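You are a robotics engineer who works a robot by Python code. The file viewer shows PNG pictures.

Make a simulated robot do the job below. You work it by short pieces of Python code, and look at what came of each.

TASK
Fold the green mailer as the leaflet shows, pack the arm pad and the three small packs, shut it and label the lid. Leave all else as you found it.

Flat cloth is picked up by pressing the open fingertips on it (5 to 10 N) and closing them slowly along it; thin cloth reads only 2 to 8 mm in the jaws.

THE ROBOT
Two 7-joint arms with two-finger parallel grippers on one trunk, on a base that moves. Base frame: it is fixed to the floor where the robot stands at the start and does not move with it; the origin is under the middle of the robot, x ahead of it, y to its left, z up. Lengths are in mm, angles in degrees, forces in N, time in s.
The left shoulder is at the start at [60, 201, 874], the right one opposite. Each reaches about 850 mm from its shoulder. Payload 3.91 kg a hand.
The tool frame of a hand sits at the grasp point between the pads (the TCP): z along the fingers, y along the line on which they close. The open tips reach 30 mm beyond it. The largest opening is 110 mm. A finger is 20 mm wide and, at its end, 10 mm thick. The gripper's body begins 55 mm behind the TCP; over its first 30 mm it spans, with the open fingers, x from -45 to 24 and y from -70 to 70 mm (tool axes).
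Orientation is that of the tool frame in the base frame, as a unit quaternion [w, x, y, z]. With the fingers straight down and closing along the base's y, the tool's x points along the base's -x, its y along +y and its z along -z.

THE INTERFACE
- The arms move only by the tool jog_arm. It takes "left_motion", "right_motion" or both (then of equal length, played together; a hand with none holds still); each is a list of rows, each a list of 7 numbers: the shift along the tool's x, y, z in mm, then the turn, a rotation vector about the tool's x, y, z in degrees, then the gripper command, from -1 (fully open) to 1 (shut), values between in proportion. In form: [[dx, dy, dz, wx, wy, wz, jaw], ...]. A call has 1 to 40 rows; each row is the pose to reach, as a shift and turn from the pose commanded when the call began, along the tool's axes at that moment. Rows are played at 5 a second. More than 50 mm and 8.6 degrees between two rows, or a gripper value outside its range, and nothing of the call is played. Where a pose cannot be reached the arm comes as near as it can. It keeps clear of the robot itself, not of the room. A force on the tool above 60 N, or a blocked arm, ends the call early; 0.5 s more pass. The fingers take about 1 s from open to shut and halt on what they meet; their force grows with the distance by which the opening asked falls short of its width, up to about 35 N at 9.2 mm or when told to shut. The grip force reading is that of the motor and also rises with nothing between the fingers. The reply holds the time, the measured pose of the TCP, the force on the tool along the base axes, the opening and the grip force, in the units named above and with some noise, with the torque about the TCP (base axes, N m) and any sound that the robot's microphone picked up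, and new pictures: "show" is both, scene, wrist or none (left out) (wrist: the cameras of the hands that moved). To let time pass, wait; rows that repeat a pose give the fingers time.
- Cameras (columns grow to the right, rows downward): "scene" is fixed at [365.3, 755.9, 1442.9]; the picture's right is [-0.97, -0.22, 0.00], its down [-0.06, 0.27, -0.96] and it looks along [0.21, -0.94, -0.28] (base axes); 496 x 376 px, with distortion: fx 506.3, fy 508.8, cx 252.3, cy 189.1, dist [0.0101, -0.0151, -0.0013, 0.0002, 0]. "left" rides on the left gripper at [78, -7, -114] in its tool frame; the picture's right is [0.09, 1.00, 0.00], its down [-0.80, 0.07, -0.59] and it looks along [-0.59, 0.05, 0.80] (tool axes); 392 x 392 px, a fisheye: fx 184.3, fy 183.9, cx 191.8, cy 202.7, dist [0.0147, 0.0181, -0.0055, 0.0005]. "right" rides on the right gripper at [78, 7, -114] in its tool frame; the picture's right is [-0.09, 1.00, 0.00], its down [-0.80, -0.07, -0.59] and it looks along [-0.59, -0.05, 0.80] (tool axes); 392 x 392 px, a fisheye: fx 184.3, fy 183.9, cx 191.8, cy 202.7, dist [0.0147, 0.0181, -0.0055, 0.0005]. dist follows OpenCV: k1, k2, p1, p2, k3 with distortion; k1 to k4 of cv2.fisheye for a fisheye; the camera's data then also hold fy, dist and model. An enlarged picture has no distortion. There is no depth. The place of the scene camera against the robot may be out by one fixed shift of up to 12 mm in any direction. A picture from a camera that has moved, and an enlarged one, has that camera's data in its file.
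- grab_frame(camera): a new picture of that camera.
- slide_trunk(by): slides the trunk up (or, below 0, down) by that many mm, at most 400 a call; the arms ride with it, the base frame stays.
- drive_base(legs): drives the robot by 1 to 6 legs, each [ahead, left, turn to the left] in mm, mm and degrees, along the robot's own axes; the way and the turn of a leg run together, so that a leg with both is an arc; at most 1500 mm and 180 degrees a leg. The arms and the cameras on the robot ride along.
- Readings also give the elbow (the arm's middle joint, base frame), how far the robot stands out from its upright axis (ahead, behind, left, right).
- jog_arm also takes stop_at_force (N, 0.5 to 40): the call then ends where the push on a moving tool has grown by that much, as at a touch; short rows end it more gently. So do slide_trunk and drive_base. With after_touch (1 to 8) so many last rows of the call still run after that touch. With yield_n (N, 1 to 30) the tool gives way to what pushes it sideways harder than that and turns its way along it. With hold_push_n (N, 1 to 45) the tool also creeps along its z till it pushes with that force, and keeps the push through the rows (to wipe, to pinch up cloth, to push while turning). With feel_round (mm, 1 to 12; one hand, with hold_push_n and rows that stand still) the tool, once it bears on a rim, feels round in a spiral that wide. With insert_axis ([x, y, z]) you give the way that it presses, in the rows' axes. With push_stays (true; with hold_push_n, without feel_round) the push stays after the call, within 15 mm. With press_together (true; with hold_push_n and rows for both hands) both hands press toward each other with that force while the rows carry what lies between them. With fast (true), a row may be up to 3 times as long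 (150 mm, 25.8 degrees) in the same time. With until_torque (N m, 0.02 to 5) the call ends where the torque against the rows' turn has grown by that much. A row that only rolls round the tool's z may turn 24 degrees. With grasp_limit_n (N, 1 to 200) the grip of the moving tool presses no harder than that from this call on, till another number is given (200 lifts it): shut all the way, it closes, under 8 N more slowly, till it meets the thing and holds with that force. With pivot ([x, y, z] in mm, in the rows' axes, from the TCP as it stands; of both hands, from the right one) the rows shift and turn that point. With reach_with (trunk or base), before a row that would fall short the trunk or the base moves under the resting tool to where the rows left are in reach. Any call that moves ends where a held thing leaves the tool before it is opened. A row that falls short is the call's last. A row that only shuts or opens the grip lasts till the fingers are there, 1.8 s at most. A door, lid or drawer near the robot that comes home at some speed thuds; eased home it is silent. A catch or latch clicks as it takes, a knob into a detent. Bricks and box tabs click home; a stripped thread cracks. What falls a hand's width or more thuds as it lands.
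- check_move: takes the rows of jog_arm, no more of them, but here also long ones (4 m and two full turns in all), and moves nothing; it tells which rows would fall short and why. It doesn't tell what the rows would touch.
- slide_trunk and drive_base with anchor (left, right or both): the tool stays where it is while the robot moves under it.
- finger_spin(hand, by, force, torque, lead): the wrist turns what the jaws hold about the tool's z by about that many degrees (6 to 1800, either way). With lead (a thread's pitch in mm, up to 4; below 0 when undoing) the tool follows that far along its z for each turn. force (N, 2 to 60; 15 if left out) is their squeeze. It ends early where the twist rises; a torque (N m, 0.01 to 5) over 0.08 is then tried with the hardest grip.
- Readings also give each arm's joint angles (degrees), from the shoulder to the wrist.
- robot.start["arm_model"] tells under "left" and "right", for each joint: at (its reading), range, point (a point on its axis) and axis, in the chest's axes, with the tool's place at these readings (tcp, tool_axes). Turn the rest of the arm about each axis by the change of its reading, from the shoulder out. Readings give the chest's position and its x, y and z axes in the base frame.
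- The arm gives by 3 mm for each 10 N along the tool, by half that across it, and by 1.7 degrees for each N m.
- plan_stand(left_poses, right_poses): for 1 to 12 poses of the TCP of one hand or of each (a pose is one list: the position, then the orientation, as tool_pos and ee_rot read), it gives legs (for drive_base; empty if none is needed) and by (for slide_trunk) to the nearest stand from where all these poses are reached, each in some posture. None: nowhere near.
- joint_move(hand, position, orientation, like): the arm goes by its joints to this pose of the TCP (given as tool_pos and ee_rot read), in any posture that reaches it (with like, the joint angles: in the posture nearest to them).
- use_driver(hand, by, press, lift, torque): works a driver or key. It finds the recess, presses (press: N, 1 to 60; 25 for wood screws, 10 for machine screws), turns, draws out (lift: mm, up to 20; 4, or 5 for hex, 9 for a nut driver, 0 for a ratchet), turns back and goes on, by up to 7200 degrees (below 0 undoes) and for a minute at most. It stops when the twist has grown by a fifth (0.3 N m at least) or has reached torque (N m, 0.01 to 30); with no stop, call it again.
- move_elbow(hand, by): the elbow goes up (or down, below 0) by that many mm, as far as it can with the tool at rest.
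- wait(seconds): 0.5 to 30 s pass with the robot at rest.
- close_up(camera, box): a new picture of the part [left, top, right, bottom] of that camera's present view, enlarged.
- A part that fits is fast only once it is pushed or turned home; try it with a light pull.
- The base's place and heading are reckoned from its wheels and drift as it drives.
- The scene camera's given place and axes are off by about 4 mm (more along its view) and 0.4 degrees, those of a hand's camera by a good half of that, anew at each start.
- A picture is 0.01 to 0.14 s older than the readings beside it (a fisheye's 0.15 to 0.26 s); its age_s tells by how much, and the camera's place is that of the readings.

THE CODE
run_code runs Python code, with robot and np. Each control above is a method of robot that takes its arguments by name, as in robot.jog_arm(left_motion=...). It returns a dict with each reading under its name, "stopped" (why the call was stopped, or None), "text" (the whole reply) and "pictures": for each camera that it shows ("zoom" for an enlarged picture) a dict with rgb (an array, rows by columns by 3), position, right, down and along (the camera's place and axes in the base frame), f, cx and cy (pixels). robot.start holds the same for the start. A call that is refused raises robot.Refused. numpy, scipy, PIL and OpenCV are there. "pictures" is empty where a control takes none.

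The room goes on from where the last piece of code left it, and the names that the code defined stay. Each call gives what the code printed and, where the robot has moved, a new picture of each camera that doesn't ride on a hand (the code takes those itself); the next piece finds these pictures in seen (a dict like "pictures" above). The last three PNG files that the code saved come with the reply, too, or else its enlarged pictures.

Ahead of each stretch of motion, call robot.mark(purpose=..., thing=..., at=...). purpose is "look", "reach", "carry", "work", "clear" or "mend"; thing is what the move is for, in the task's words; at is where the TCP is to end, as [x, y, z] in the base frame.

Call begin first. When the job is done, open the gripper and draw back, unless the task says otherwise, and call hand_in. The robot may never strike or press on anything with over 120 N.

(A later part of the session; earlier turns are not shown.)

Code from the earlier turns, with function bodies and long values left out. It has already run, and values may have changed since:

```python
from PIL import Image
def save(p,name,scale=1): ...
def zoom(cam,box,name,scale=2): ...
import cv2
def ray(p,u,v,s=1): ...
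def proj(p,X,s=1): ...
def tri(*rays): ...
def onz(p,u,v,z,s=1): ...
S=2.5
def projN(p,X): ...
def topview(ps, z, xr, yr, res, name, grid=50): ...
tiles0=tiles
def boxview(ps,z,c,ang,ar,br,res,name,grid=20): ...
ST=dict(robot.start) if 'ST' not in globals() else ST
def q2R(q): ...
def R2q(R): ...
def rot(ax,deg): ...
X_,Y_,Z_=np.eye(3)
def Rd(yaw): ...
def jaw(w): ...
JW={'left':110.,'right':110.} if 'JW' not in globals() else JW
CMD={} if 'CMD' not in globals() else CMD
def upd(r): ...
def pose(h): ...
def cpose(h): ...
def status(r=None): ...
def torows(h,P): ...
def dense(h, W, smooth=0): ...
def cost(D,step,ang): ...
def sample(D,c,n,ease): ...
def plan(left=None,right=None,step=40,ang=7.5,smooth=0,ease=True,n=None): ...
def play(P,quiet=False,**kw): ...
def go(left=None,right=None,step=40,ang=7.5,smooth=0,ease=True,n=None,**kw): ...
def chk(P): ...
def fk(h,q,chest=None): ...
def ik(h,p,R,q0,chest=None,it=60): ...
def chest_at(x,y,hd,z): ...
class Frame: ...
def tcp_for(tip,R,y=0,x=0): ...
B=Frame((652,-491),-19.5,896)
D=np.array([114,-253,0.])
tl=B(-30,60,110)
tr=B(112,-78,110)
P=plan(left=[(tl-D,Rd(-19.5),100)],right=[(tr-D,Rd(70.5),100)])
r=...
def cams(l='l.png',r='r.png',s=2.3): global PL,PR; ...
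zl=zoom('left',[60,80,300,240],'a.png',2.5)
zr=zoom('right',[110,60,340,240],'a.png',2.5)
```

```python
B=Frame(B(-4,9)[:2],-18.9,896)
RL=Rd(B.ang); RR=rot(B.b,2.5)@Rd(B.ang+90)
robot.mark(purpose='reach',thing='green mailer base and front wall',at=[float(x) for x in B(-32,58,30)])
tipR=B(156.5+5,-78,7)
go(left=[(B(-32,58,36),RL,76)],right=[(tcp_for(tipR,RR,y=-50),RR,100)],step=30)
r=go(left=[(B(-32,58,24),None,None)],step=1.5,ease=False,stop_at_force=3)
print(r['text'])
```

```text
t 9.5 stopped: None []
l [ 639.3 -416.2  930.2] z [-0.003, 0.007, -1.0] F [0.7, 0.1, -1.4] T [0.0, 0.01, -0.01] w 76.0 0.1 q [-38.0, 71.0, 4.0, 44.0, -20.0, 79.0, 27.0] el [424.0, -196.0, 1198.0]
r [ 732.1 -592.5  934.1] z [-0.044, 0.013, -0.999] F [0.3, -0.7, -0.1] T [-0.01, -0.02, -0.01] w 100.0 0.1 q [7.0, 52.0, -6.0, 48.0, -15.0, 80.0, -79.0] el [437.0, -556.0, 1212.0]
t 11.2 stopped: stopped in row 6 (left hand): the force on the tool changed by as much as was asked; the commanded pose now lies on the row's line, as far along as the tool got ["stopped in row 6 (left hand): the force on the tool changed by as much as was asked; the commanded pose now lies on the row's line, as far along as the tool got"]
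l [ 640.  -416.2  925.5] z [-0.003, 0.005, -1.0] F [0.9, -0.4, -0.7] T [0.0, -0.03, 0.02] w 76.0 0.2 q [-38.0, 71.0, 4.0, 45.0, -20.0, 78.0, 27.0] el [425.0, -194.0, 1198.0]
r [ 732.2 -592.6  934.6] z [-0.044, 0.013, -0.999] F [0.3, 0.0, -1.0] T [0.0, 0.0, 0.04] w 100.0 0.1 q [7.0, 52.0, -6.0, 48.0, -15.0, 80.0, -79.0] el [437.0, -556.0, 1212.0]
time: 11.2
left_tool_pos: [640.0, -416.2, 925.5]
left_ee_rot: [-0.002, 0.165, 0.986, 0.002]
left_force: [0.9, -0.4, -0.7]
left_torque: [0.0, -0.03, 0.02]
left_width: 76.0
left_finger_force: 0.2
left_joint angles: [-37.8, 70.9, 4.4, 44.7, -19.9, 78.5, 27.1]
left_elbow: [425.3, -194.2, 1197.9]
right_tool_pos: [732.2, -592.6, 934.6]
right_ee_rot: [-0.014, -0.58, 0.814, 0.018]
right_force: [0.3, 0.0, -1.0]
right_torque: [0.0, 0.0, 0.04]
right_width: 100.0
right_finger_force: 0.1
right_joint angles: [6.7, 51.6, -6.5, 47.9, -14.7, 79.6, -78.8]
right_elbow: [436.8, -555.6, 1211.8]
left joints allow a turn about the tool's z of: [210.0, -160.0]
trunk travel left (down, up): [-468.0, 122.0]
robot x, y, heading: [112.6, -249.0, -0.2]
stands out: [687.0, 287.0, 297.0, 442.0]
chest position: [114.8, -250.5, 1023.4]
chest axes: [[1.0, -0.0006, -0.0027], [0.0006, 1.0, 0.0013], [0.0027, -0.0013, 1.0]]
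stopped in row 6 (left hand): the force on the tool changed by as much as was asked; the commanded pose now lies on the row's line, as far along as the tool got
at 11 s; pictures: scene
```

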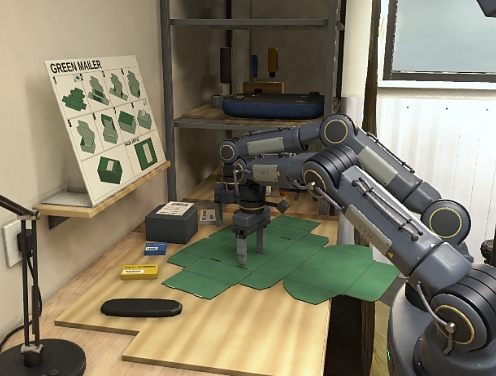

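```python
p,R=pose('left'); print(CMD['left'][0])
tipR=B(156.5+5,-78,0); tipR[2]=896
r=go(left=[(np.r_[p[:2],920.0],RL,None)],right=[(tcp_for(tipR,RR,y=-50),RR,None)],n=3,ease=False)
def tip(h,y=0,x=0):
    p,R=pose(h); return p+R@np.array([x,y,30.])
print(tip('right',-50),tip('left'))
tipR[2]=890
r=go(right=[(tcp_for(tipR,RR,y=-50),RR,None)],step=1,ease=False,stop_at_force=2.5)
print(tip('right',-50),B.inv(tip('right',-50)),CMD['right'][0])
zr=zoom('right',[100,140,200,240],'c.png',2.5)
```

```text
[ 640.  -416.2  925.5]
t 12.2 stopped: None []
l [ 640.  -415.9  925.3] z [-0.002, 0.0, -1.0] F [-2.2, 1.3, 10.2] T [0.02, 0.06, -0.09] w 75.9 0.1 q [-38.0, 71.0, 4.0, 45.0, -20.0, 78.0, 27.0] el [424.0, -195.0, 1191.0]
r [ 731.2 -593.1  927.3] z [-0.044, 0.013, -0.999] F [0.4, -0.5, -0.4] T [0.0, -0.01, 0.01] w 100.0 0.1 q [7.0, 52.0, -6.0, 48.0, -15.0, 79.0, -79.0] el [440.0, -552.0, 1206.0]
[ 777.1 -609.   895.1] [ 639.9 -415.9  895.3]
t 13.9 stopped: stopped in row 6 (right hand): the force on the tool changed by as much as was asked; the commanded pose now lies on the row's line, as far along as the tool got ["stopped in row 6 (right hand): the force on the tool changed by as much as was asked; the commanded pose now lies on the row's line, as far along as the tool got"]
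l [ 640.  -416.2  925.4] z [-0.004, 0.001, -1.0] F [0.6, -0.2, 1.2] T [-0.03, -0.03, -0.01] w 76.0 0.1 q [-38.0, 71.0, 4.0, 45.0, -20.0, 78.0, 28.0] el [421.0, -194.0, 1194.0]
r [ 731.9 -592.3  924.3] z [-0.043, 0.011, -0.999] F [-0.6, 0.0, -0.3] T [0.0, -0.04, 0.01] w 100.2 0.0 q [7.0, 52.0, -6.0, 49.0, -15.0, 78.0, -79.0] el [440.0, -552.0, 1206.0]
[ 777.9 -608.1  892.1] [160.9 -79.1  -3.9] [ 731.9 -592.3  924.3]
at 14 s; pictures: scene, c.png
```

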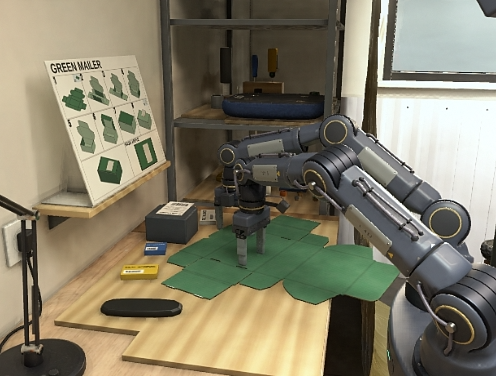

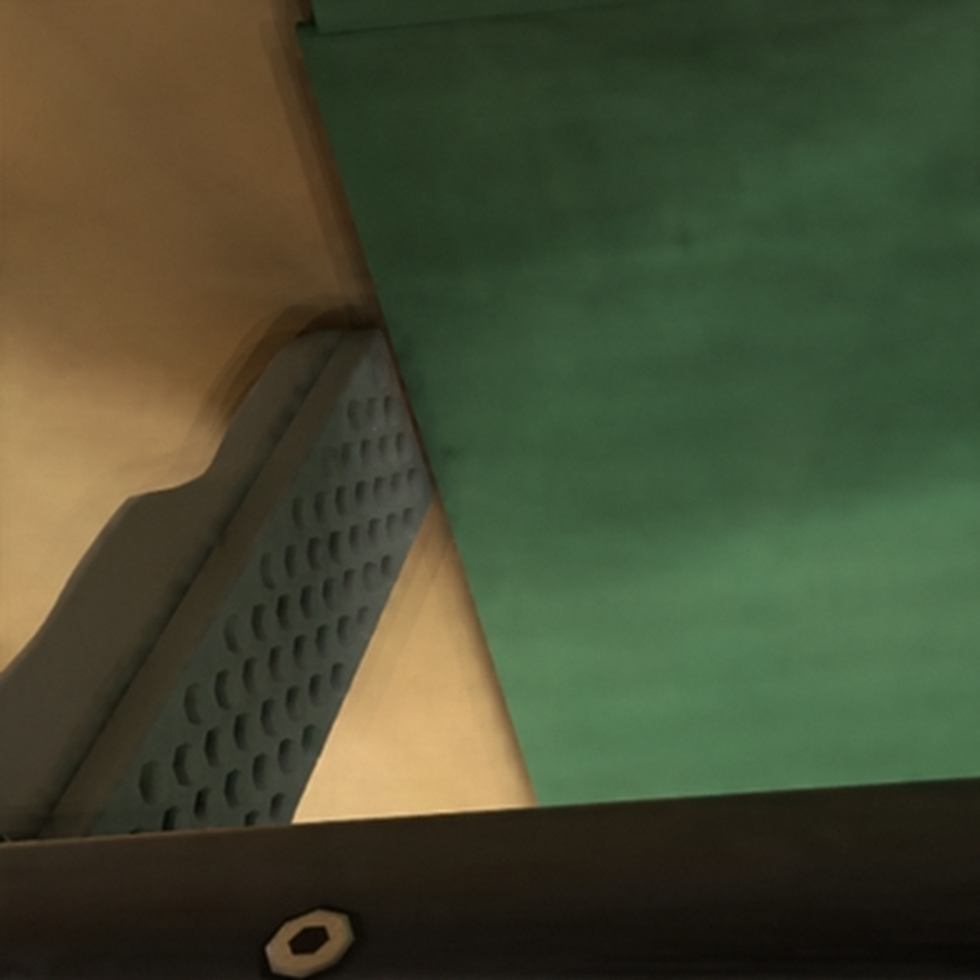

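```python
for u,v in [(386,330),(441,490),(302,30),(538,800)]: print(B.inv(onz(zr,u,v,894.6,S)))
for u,v in [(381,330),(432,500)]: print('pad',B.inv(onz(zr,u,v,892.2,S)))
robot.mark(purpose='work',thing='hold the mailer base down',at=[float(x) for x in pose('left')[0]])
def hold(h,N,rows=4):
    r=upd(robot.jog_arm(**{h+'_motion':[[0,0,0,0,0,0,jaw(JW[h])]]*rows},hold_push_n=N,push_stays=True)); CMD.pop(h,None); status(r); return r
r=hold('left',18); print(r['text'][-400:])
```

```text
[160.1 -89.4  -1.4]
[159.5 -70.9  -1.4]
[ 159.4 -118.1   -1.4]
[159.2 -26.8  -1.4]
pad [161.5 -88.4  -3.8]
pad [161.6 -68.4  -3.8]
t 15.0 stopped: None ['left_mean force: [-3.04, 2.2, 14.9]', 'right_mean force: [-0.15, 0.02, 0.09]']
l [ 639.9 -416.3  925.2] z [-0.002, 0.0, -1.0] F [-3.5, 3.1, 18.8] T [0.12, 0.11, 0.0] w 75.9 0.0 q [-38.0, 71.0, 4.0, 44.0, -20.0, 78.0, 27.0] el [428.0, -191.0, 1193.0]
r [ 731.5 -592.1  924.4] z [-0.043, 0.011, -0.999] F [0.6, -0.3, 0.0] T [0.02, 0.01, 0.03] w 100.5 0.2 q [7.0, 52.0, -6.0, 49.0, -15.0, 78.0, -79.0] el [438.0, -555.0, 1207.0]
 [7.1, 52.3, -6.5, 48.6, -14.7, 78.2, -78.8]
right_elbow: [437.7, -555.0, 1207.3]
left joints allow a turn about the tool's z of: [210.0, -160.0]
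trunk travel left (down, up): [-468.0, 122.0]
robot x, y, heading: [112.5, -249.0, -0.2]
stands out: [686.0, 287.0, 298.0, 442.0]
chest position: [114.5, -250.4, 1022.7]
chest axes: [[1.0, -0.0006, -0.0012], [0.0006, 1.0, 0.0007], [0.0012, -0.0007, 1.0]]
at 15 s; pictures: scene
```

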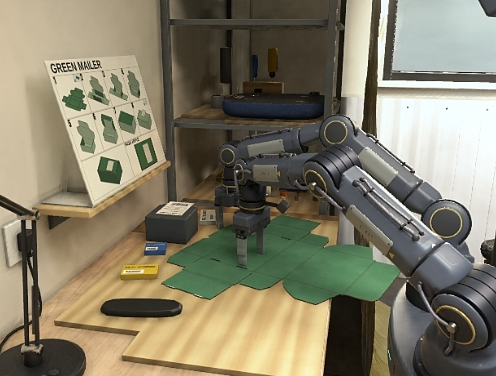

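```python
p0,R0_=cpose('right')
robot.mark(purpose='work',thing='raise the front wall',at=[float(x) for x in B(-10,-78,75)])
r=play({'right':[(p0-B.a*2.2,R0_,100),(p0-B.a*4.2,R0_,100),(p0-B.a*4.2,R0_,100)]})
print(B.inv(tip('right',-ST['right_width']/2)), B.R.T@np.array(ST['right_force']))
zr=zoom('right',[100,140,200,240],'c.png',2.5)
```

```text
t 15.9 stopped: None []
l [ 639.9 -416.3  925.2] z [-0.004, 0.001, -1.0] F [-4.8, 3.0, 17.8] T [0.04, 0.1, -0.06] w 75.9 0.1 q [-38.0, 71.0, 4.0, 44.0, -20.0, 78.0, 27.0] el [428.0, -191.0, 1193.0]
r [ 729.8 -591.4  924.7] z [-0.033, 0.008, -0.999] F [4.8, -1.8, 0.5] T [-0.05, -0.17, -0.03] w 101.2 2.5 q [7.0, 51.0, -6.0, 50.0, -15.0, 77.0, -79.0] el [434.0, -554.0, 1210.0]
[159.6 -78.9  -3. ] [ 5.1 -0.1  0.5]
at 16 s; pictures: scene, c.png
```

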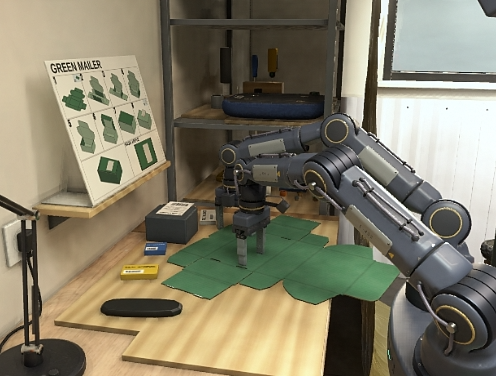

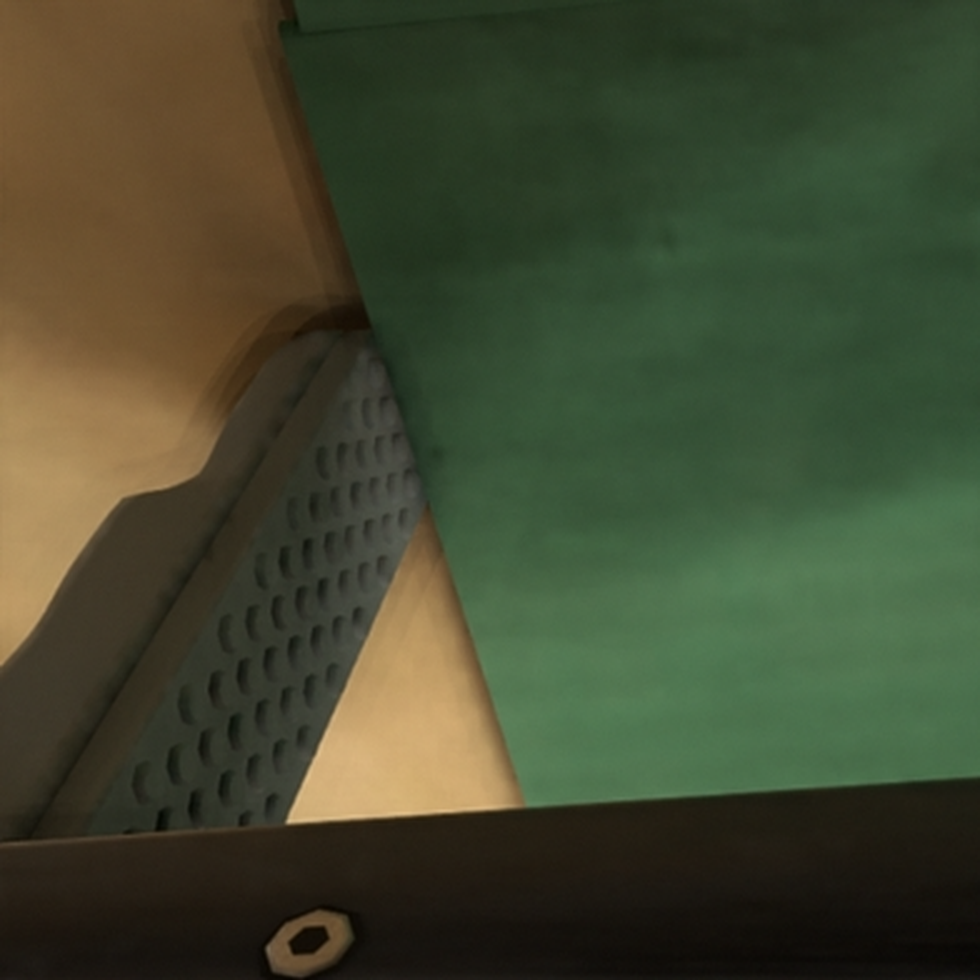

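```python
pc,Rc=cpose('right'); t0=pc+Rc@np.array([0,-50,30.]); t0b=B.inv(t0); print(t0b)
hz=893.5-896; ha=78.0
R0r=np.hypot(t0b[0]-ha,t0b[2]-hz); th0=np.degrees(np.arctan2(t0b[2]-hz,t0b[0]-ha))
def arcpt(th,Rr): return B(ha+Rr*np.cos(np.radians(th)),t0b[1],hz+Rr*np.sin(np.radians(th)))
rows=[(tcp_for(arcpt(th,R0r-0.02*th),Rc,y=-50),Rc,100) for th in (2,6,11,17,23,28)]
r=play({'right':rows})
print(B.inv(tip('right',-ST['right_width']/2)), B.R.T@np.array(ST['right_force']))
zr=zoom('right',[100,100,260,240],'c.png',2.5)
```

```text
[156.7 -79.1  -3.9]
t 18.3 stopped: None []
l [ 639.7 -416.5  925.2] z [0.0, 0.0, -1.0] F [-2.6, 0.0, 19.0] T [0.16, 0.05, -0.11] w 75.9 0.1 q [-38.0, 71.0, 4.0, 45.0, -20.0, 78.0, 27.0] el [425.0, -195.0, 1195.0]
r [ 719.  -587.   962.8] z [-0.041, 0.013, -0.999] F [0.0, 0.6, -0.5] T [-0.02, 0.01, 0.03] w 100.1 0.0 q [5.0, 48.0, -6.0, 51.0, -15.0, 81.0, -78.0] el [422.0, -550.0, 1231.0]
[147.1 -78.3  34.7] [-0.2  0.6 -0.5]
at 18 s; pictures: scene, c.png
```

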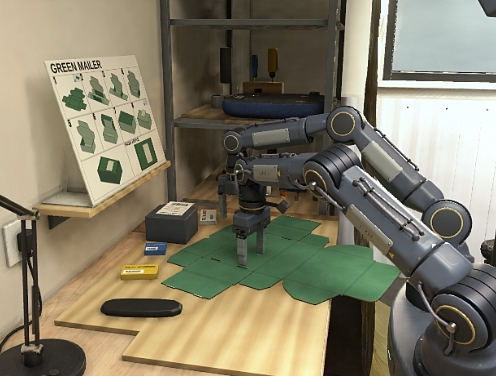

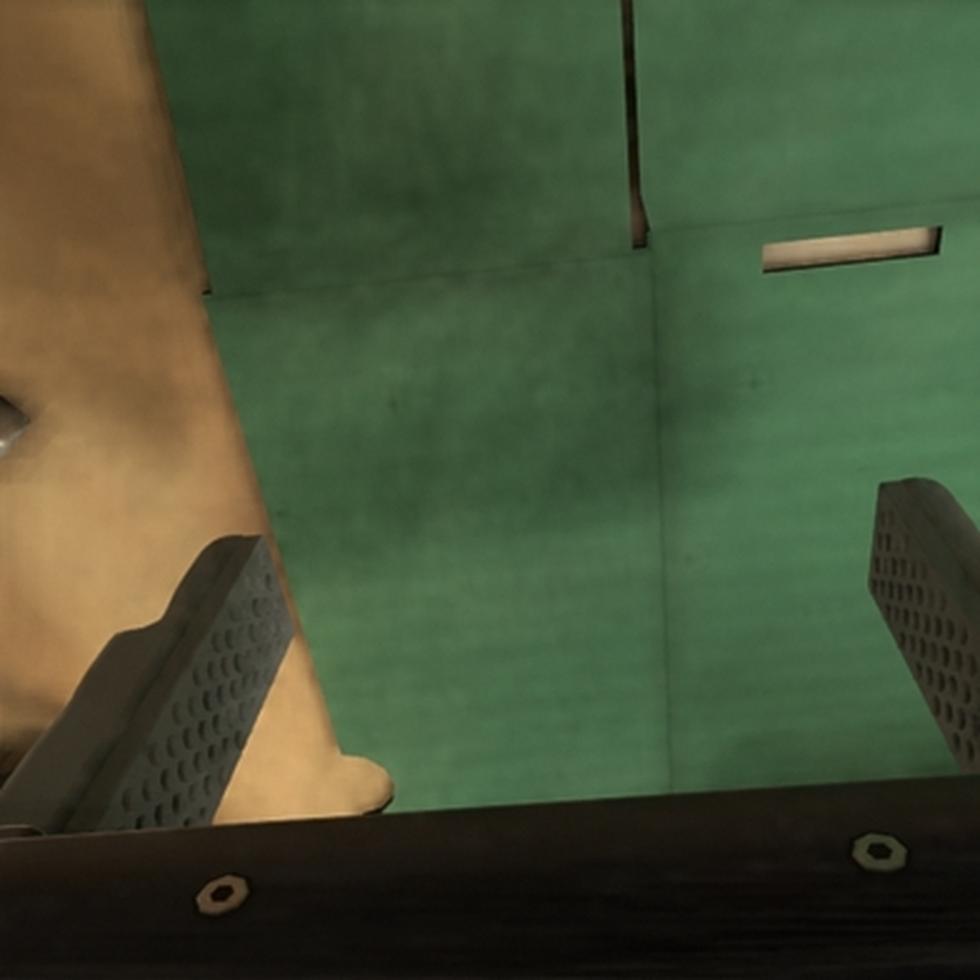

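```python
_=boxview([zr],894.7,B.c[:2],B.ang,(40,180),(-200,20),0.2,'a.png',10)
z1=zoom('scene',[160,205,290,280],'b.png',2.5)
PL=robot.grab_frame(camera='left')['pictures']['left']; zl=zoom('left',[30,130,200,260],'c.png',2.5)
```

```text
at 18 s; pictures: a.png, b.png, c.png
```

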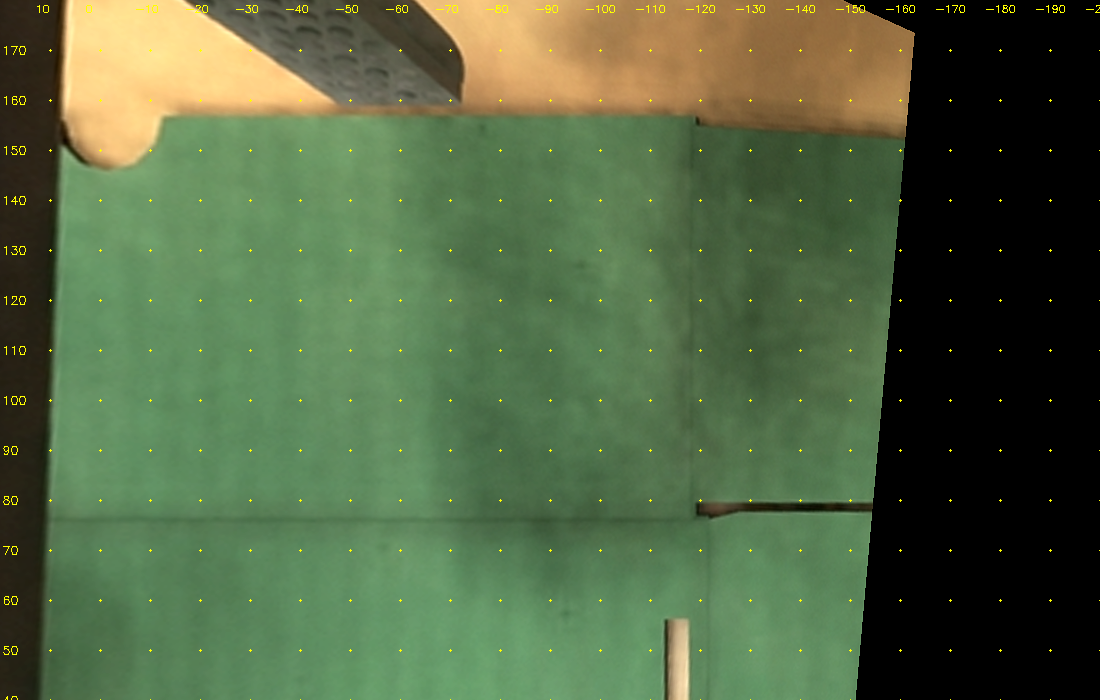

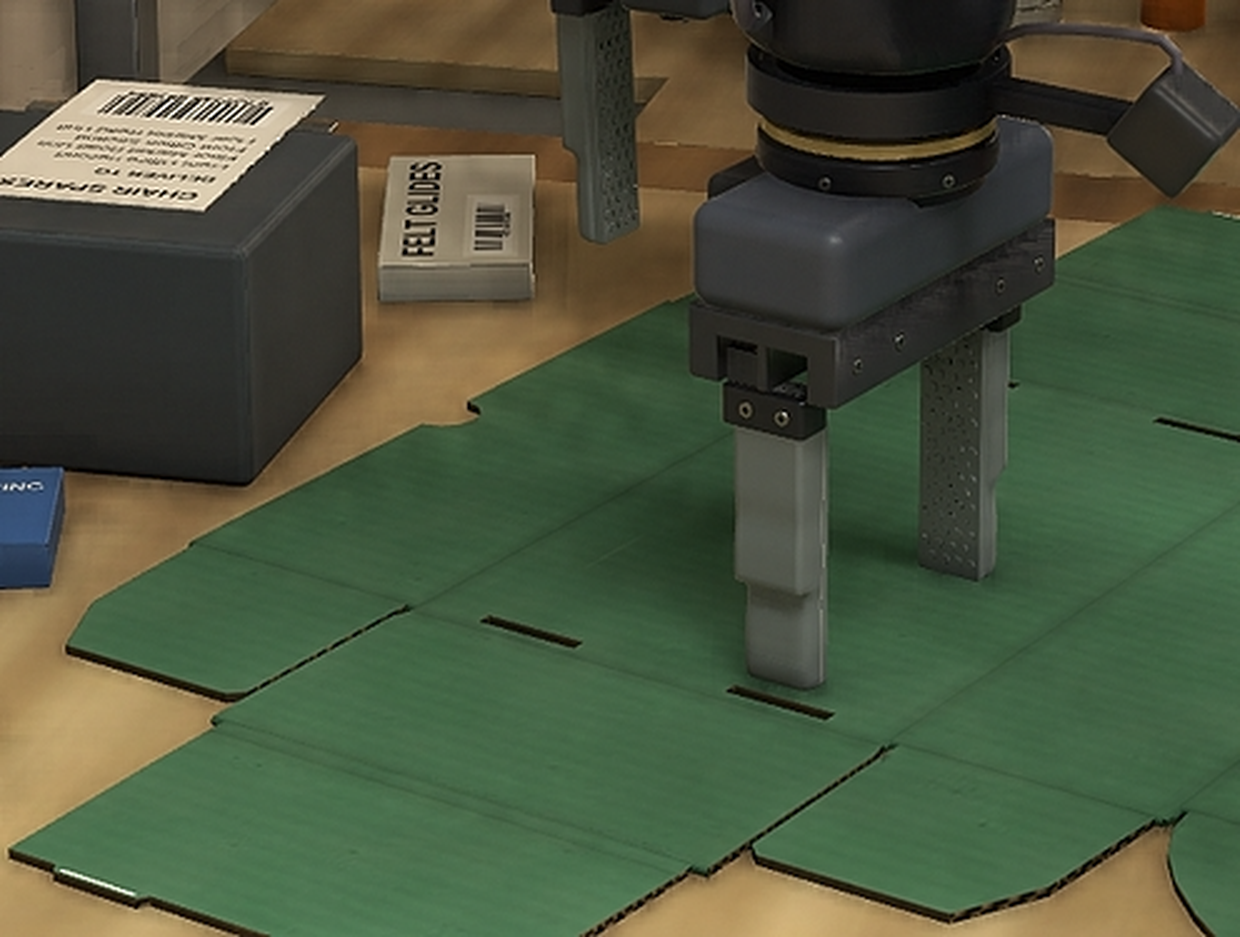

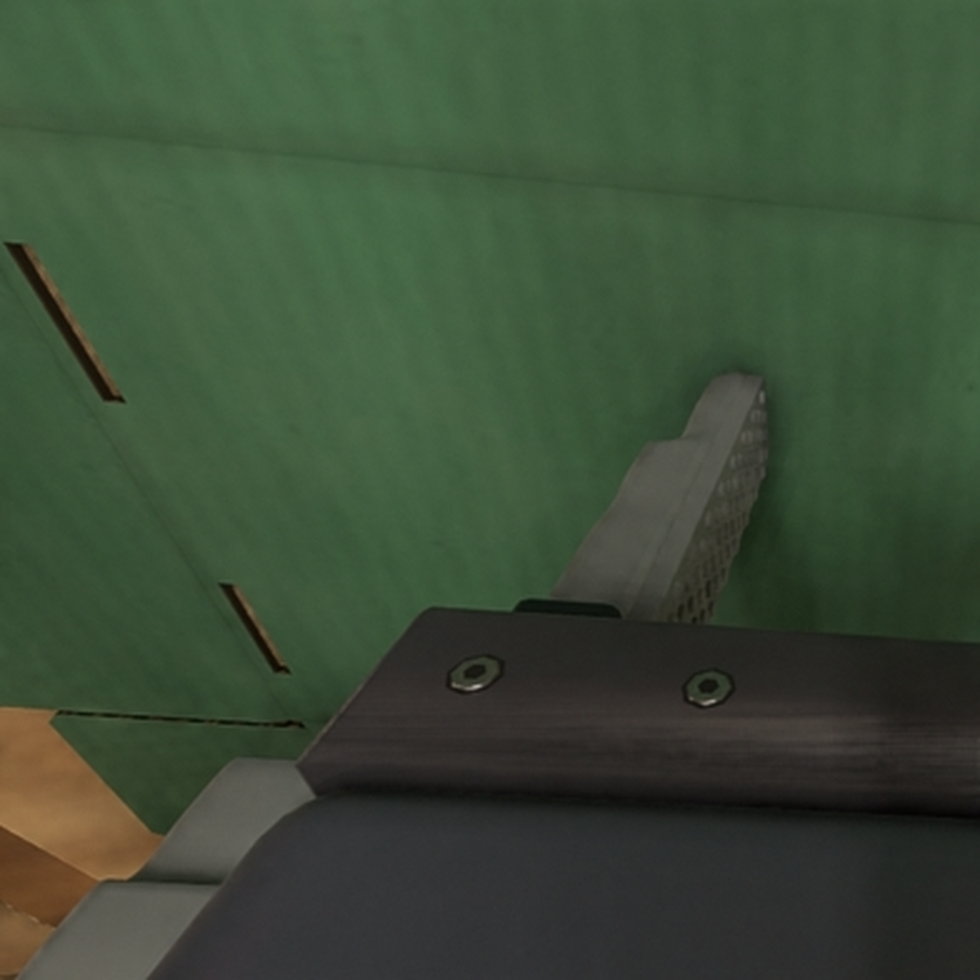

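```python
a0=boxview(tiles0,899,(652,-491),-19.5,(0,180),(-20,300),0.25,'a.png',0)
a1=boxview([z1],899,(652,-491),-19.5,(0,180),(-20,300),0.25,'a.png',0)
g0=a0[...,0].astype('float32'); g1=a1[...,0].astype('float32')
Image.fromarray(np.stack([g0,g1,g1],-1).astype('uint8')).save('a.png')
for (r0,r1,c0,c1) in [(60,450,380,760),(40,200,1050,1270),(380,650,30,450)]:
    print(cv2.phaseCorrelate(g0[r0:r1,c0:c1].copy(),g1[r0:r1,c0:c1].copy(),cv2.createHanningWindow((c1-c0,r1-r0),cv2.CV_32F)))
```

```text
((5.858337297155174, -3.1866524163382905), 0.5351309498151143)
((6.654230754713893, 2.157448324367948), 0.5991311611599393)
((4.150774497916785, -5.902810765435845), 0.47451650203500756)
at 18 s; pictures: a.png
```

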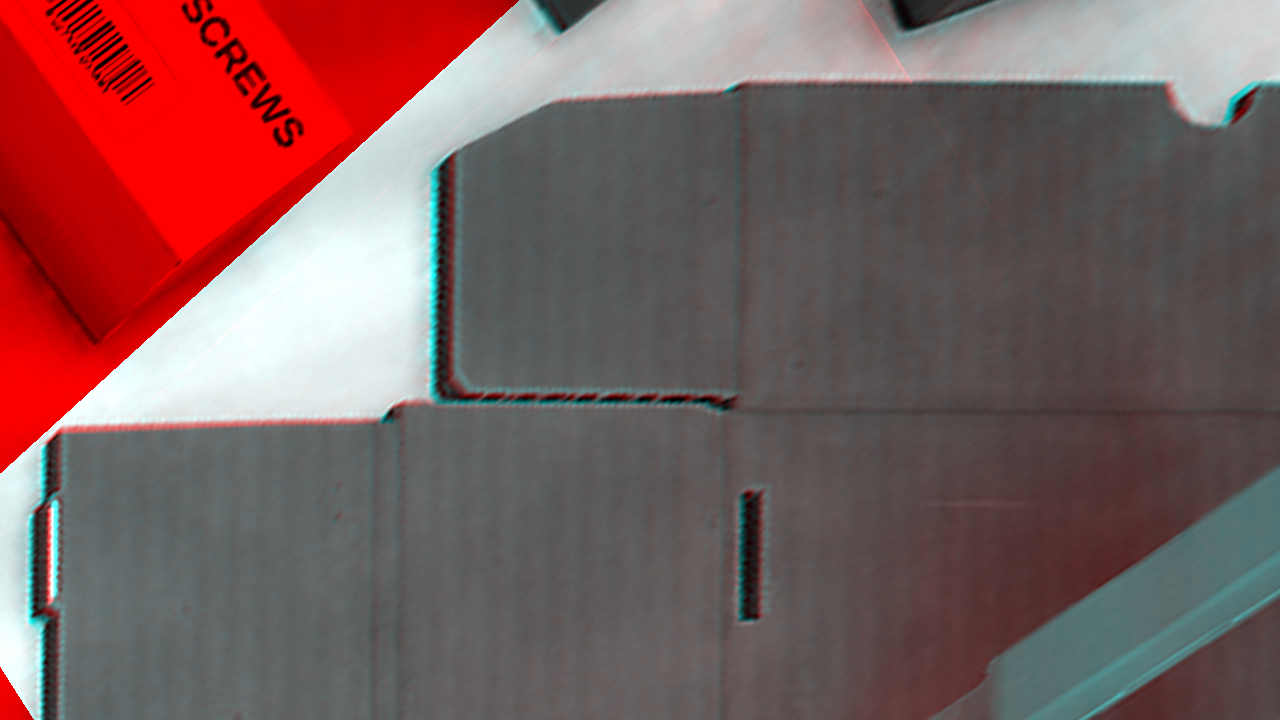

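```python
B=Frame(B(-0.6,-0.3)[:2],B.ang-0.5,894.6)   # z: top face of the board
RR=rot(B.b,3.0)@Rd(B.ang+90)
robot.mark(purpose='mend',thing='front wall edge',at=[float(x) for x in B(110,-40,28)])
t1=B(163,-40,8); t2=B(162.5,-40,-2); t3=B(162.5,-40,-3.8)
P=plan(right=[(tcp_for(t1,RR,y=-50),RR,100),(tcp_for(t2,RR,y=-50),RR,100)],step=16)
P['right']+=[(tcp_for(t3,RR,y=-50),RR,100)]
r=play(P)
print(B.inv(tip('right',-ST['right_width']/2)), B.R.T@np.array(ST['right_force']))
zr=zoom('right',[100,140,200,240],'c.png',2.5)
```

```text
t 19.8 stopped: None []
l [ 639.7 -416.5  925.3] z [0.002, -0.0, -1.0] F [-0.9, -0.4, 18.0] T [0.13, 0.06, -0.11] w 75.9 0.1 q [-38.0, 71.0, 4.0, 45.0, -20.0, 78.0, 27.0] el [425.0, -195.0, 1195.0]
r [ 745.9 -556.9  925.3] z [-0.043, 0.019, -0.999] F [-0.7, 0.5, 5.1] T [-0.15, -0.24, -0.03] w 100.0 0.0 q [4.0, 55.0, -6.0, 45.0, -14.0, 80.0, -75.0] el [449.0, -534.0, 1201.0]
[163.6 -39.6  -1.6] [-0.8  0.2  5.1]
at 20 s; pictures: scene, c.png
```

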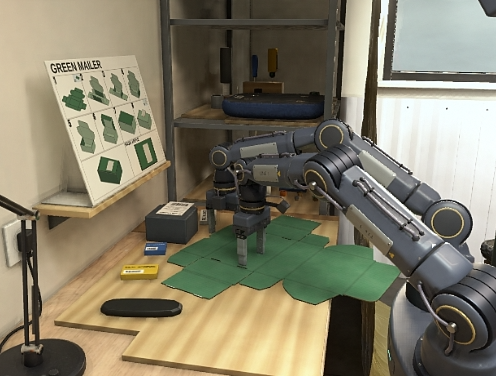

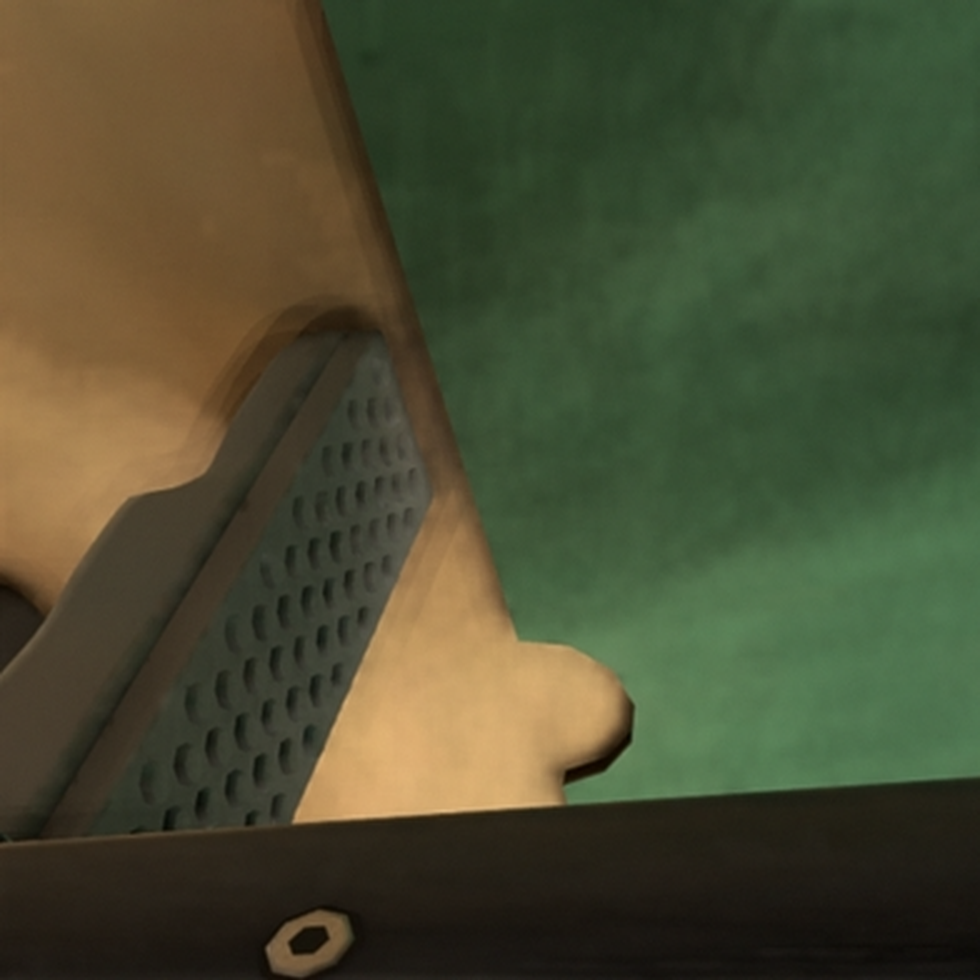

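```python
pc,Rc=cpose('right'); pc=pc+Z_*0.7
robot.mark(purpose='work',thing='raise the front wall',at=[float(x) for x in B(100,-40,70)])
r=play({'right':[(pc,Rc,70)]*3},grasp_limit_n=4)
def rep(h='right',sg=-1):
    print('tip',B.inv(tip(h,sg*ST[h+'_width']/2)),'F',B.R.T@np.array(ST[h+'_force']),'T',np.round(B.R.T@np.array(ST[h+'_torque']),2).tolist())
rep()
zr=zoom('right',[100,140,200,240],'c.png',2.5)
```

```text
t 25.4 stopped: None ['left_mean force: [-4.24, 3.32, 17.03]', 'right_mean force: [8.03, -4.77, 0.34]']
l [ 639.6 -416.6  925.3] z [-0.002, 0.0, -1.0] F [-4.3, 3.9, 17.9] T [0.09, 0.13, -0.18] w 75.9 0.0 q [-38.0, 71.0, 4.0, 45.0, -20.0, 78.0, 27.0] el [424.0, -195.0, 1197.0]
r [ 748.9 -559.3  924.5] z [-0.034, 0.01, -0.999] F [8.3, -5.7, 0.2] T [-0.15, -0.27, -0.06] w 80.2 4.4 q [4.0, 55.0, -6.0, 45.0, -15.0, 79.0, -75.0] el [449.0, -534.0, 1201.0]
tip [157.7 -41.4  -1.5] F [ 9.7 -2.6  0.2] T [-0.05, -0.3, -0.06]
at 25 s; pictures: scene, c.png
```

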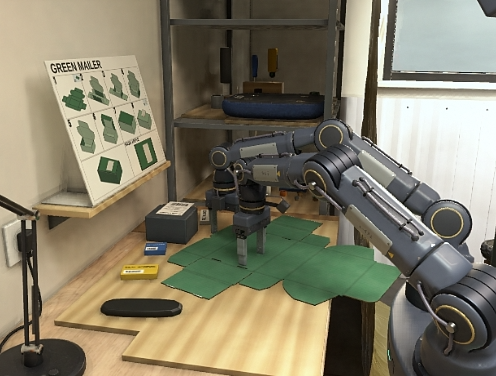

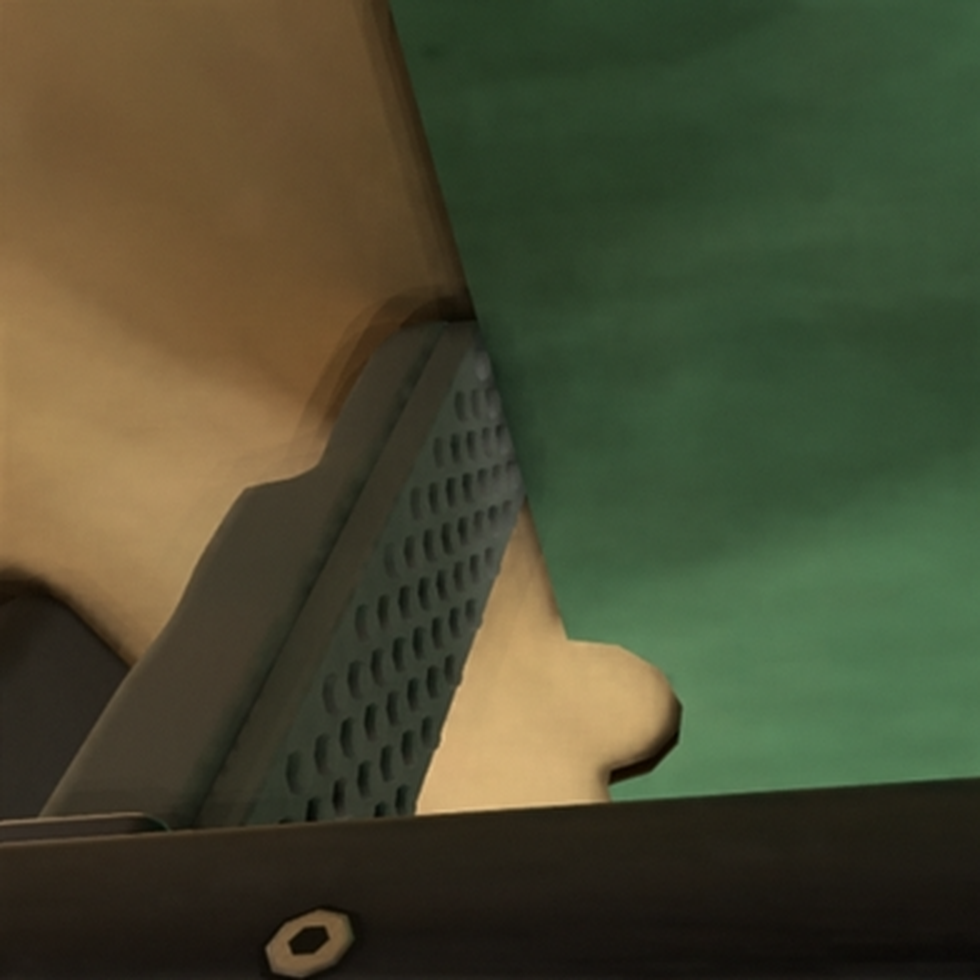

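```python
pc,Rc=cpose('right')
r=play({'right':[(pc+Z_*2,Rc,70),(pc+Z_*5,Rc,70),(pc+Z_*8-B.a*0.4,Rc,70)]}); rep()
zr=zoom('right',[100,140,200,240],'c.png',2.5); z1=zoom('scene',[160,205,260,280],'b.png',2.5)
```

```text
t 28.3 stopped: None []
l [ 638.6 -416.2  925.6] z [0.0, 0.0, -1.0] F [-4.5, 2.7, 16.6] T [0.1, 0.12, -0.22] w 75.9 0.0 q [-38.0, 71.0, 4.0, 45.0, -20.0, 78.0, 27.0] el [424.0, -195.0, 1197.0]
r [ 747.7 -557.8  930.3] z [-0.035, 0.008, -0.999] F [9.5, -5.2, -0.8] T [-0.13, -0.26, -0.1] w 80.3 5.4 q [4.0, 55.0, -6.0, 45.0, -15.0, 80.0, -75.0] el [447.0, -536.0, 1203.0]
tip [156.1 -40.4   4.3] F [10.7 -1.7 -0.8] T [-0.04, -0.29, -0.1]
at 29 s; pictures: scene, c.png, b.png
```

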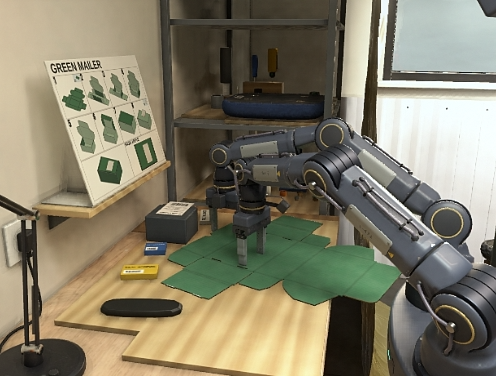

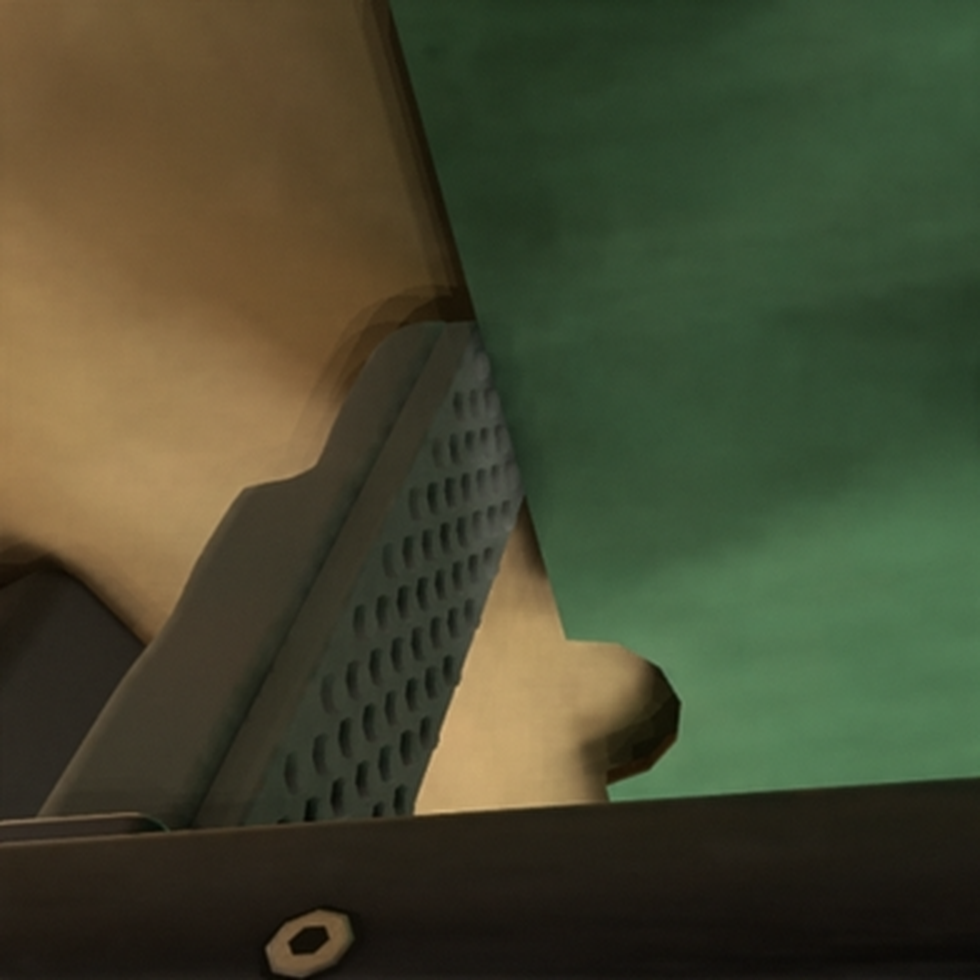

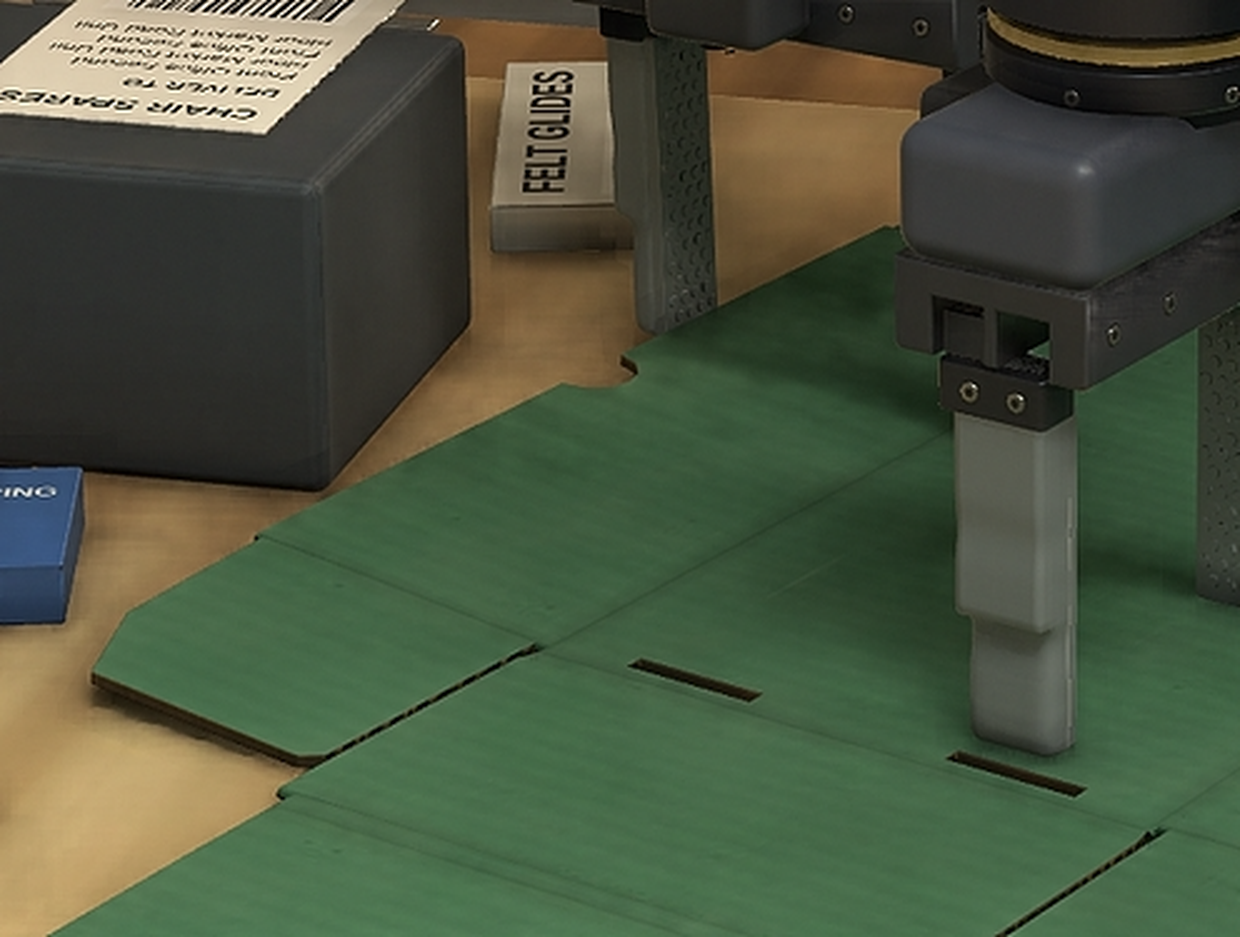

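```python
pc,Rc=cpose('right'); Rw=80.6; th0=5.2
def dv(th): return B.a*Rw*(np.cos(np.radians(th))-np.cos(np.radians(th0)))+Z_*Rw*(np.sin(np.radians(th))-np.sin(np.radians(th0)))
r=play({'right':[(pc+dv(th),Rc,70) for th in (8,12,17,22,28,34,40)]}); rep()
zr=zoom('right',[100,100,260,240],'c.png',2.5); z1=zoom('scene',[160,205,260,280],'b.png',2.5)
```

```text
t 33.0 stopped: None []
l [ 638.4 -416.2  925.5] z [0.0, 0.0, -1.0] F [-3.4, 1.1, 17.6] T [0.15, 0.04, -0.22] w 75.9 0.1 q [-38.0, 71.0, 4.0, 45.0, -20.0, 78.0, 27.0] el [425.0, -195.0, 1193.0]
r [ 727.  -549.3  977.3] z [-0.047, 0.018, -0.999] F [-0.1, -0.7, 0.8] T [0.01, 0.01, 0.0] w 71.8 0.1 q [2.0, 49.0, -6.0, 49.0, -15.0, 84.0, -74.0] el [428.0, -534.0, 1229.0]
tip [129.  -38.8  50.9] F [ 0.1 -0.7  0.8] T [0.01, 0.01, 0.0]
at 33 s; pictures: scene, c.png, b.png
```

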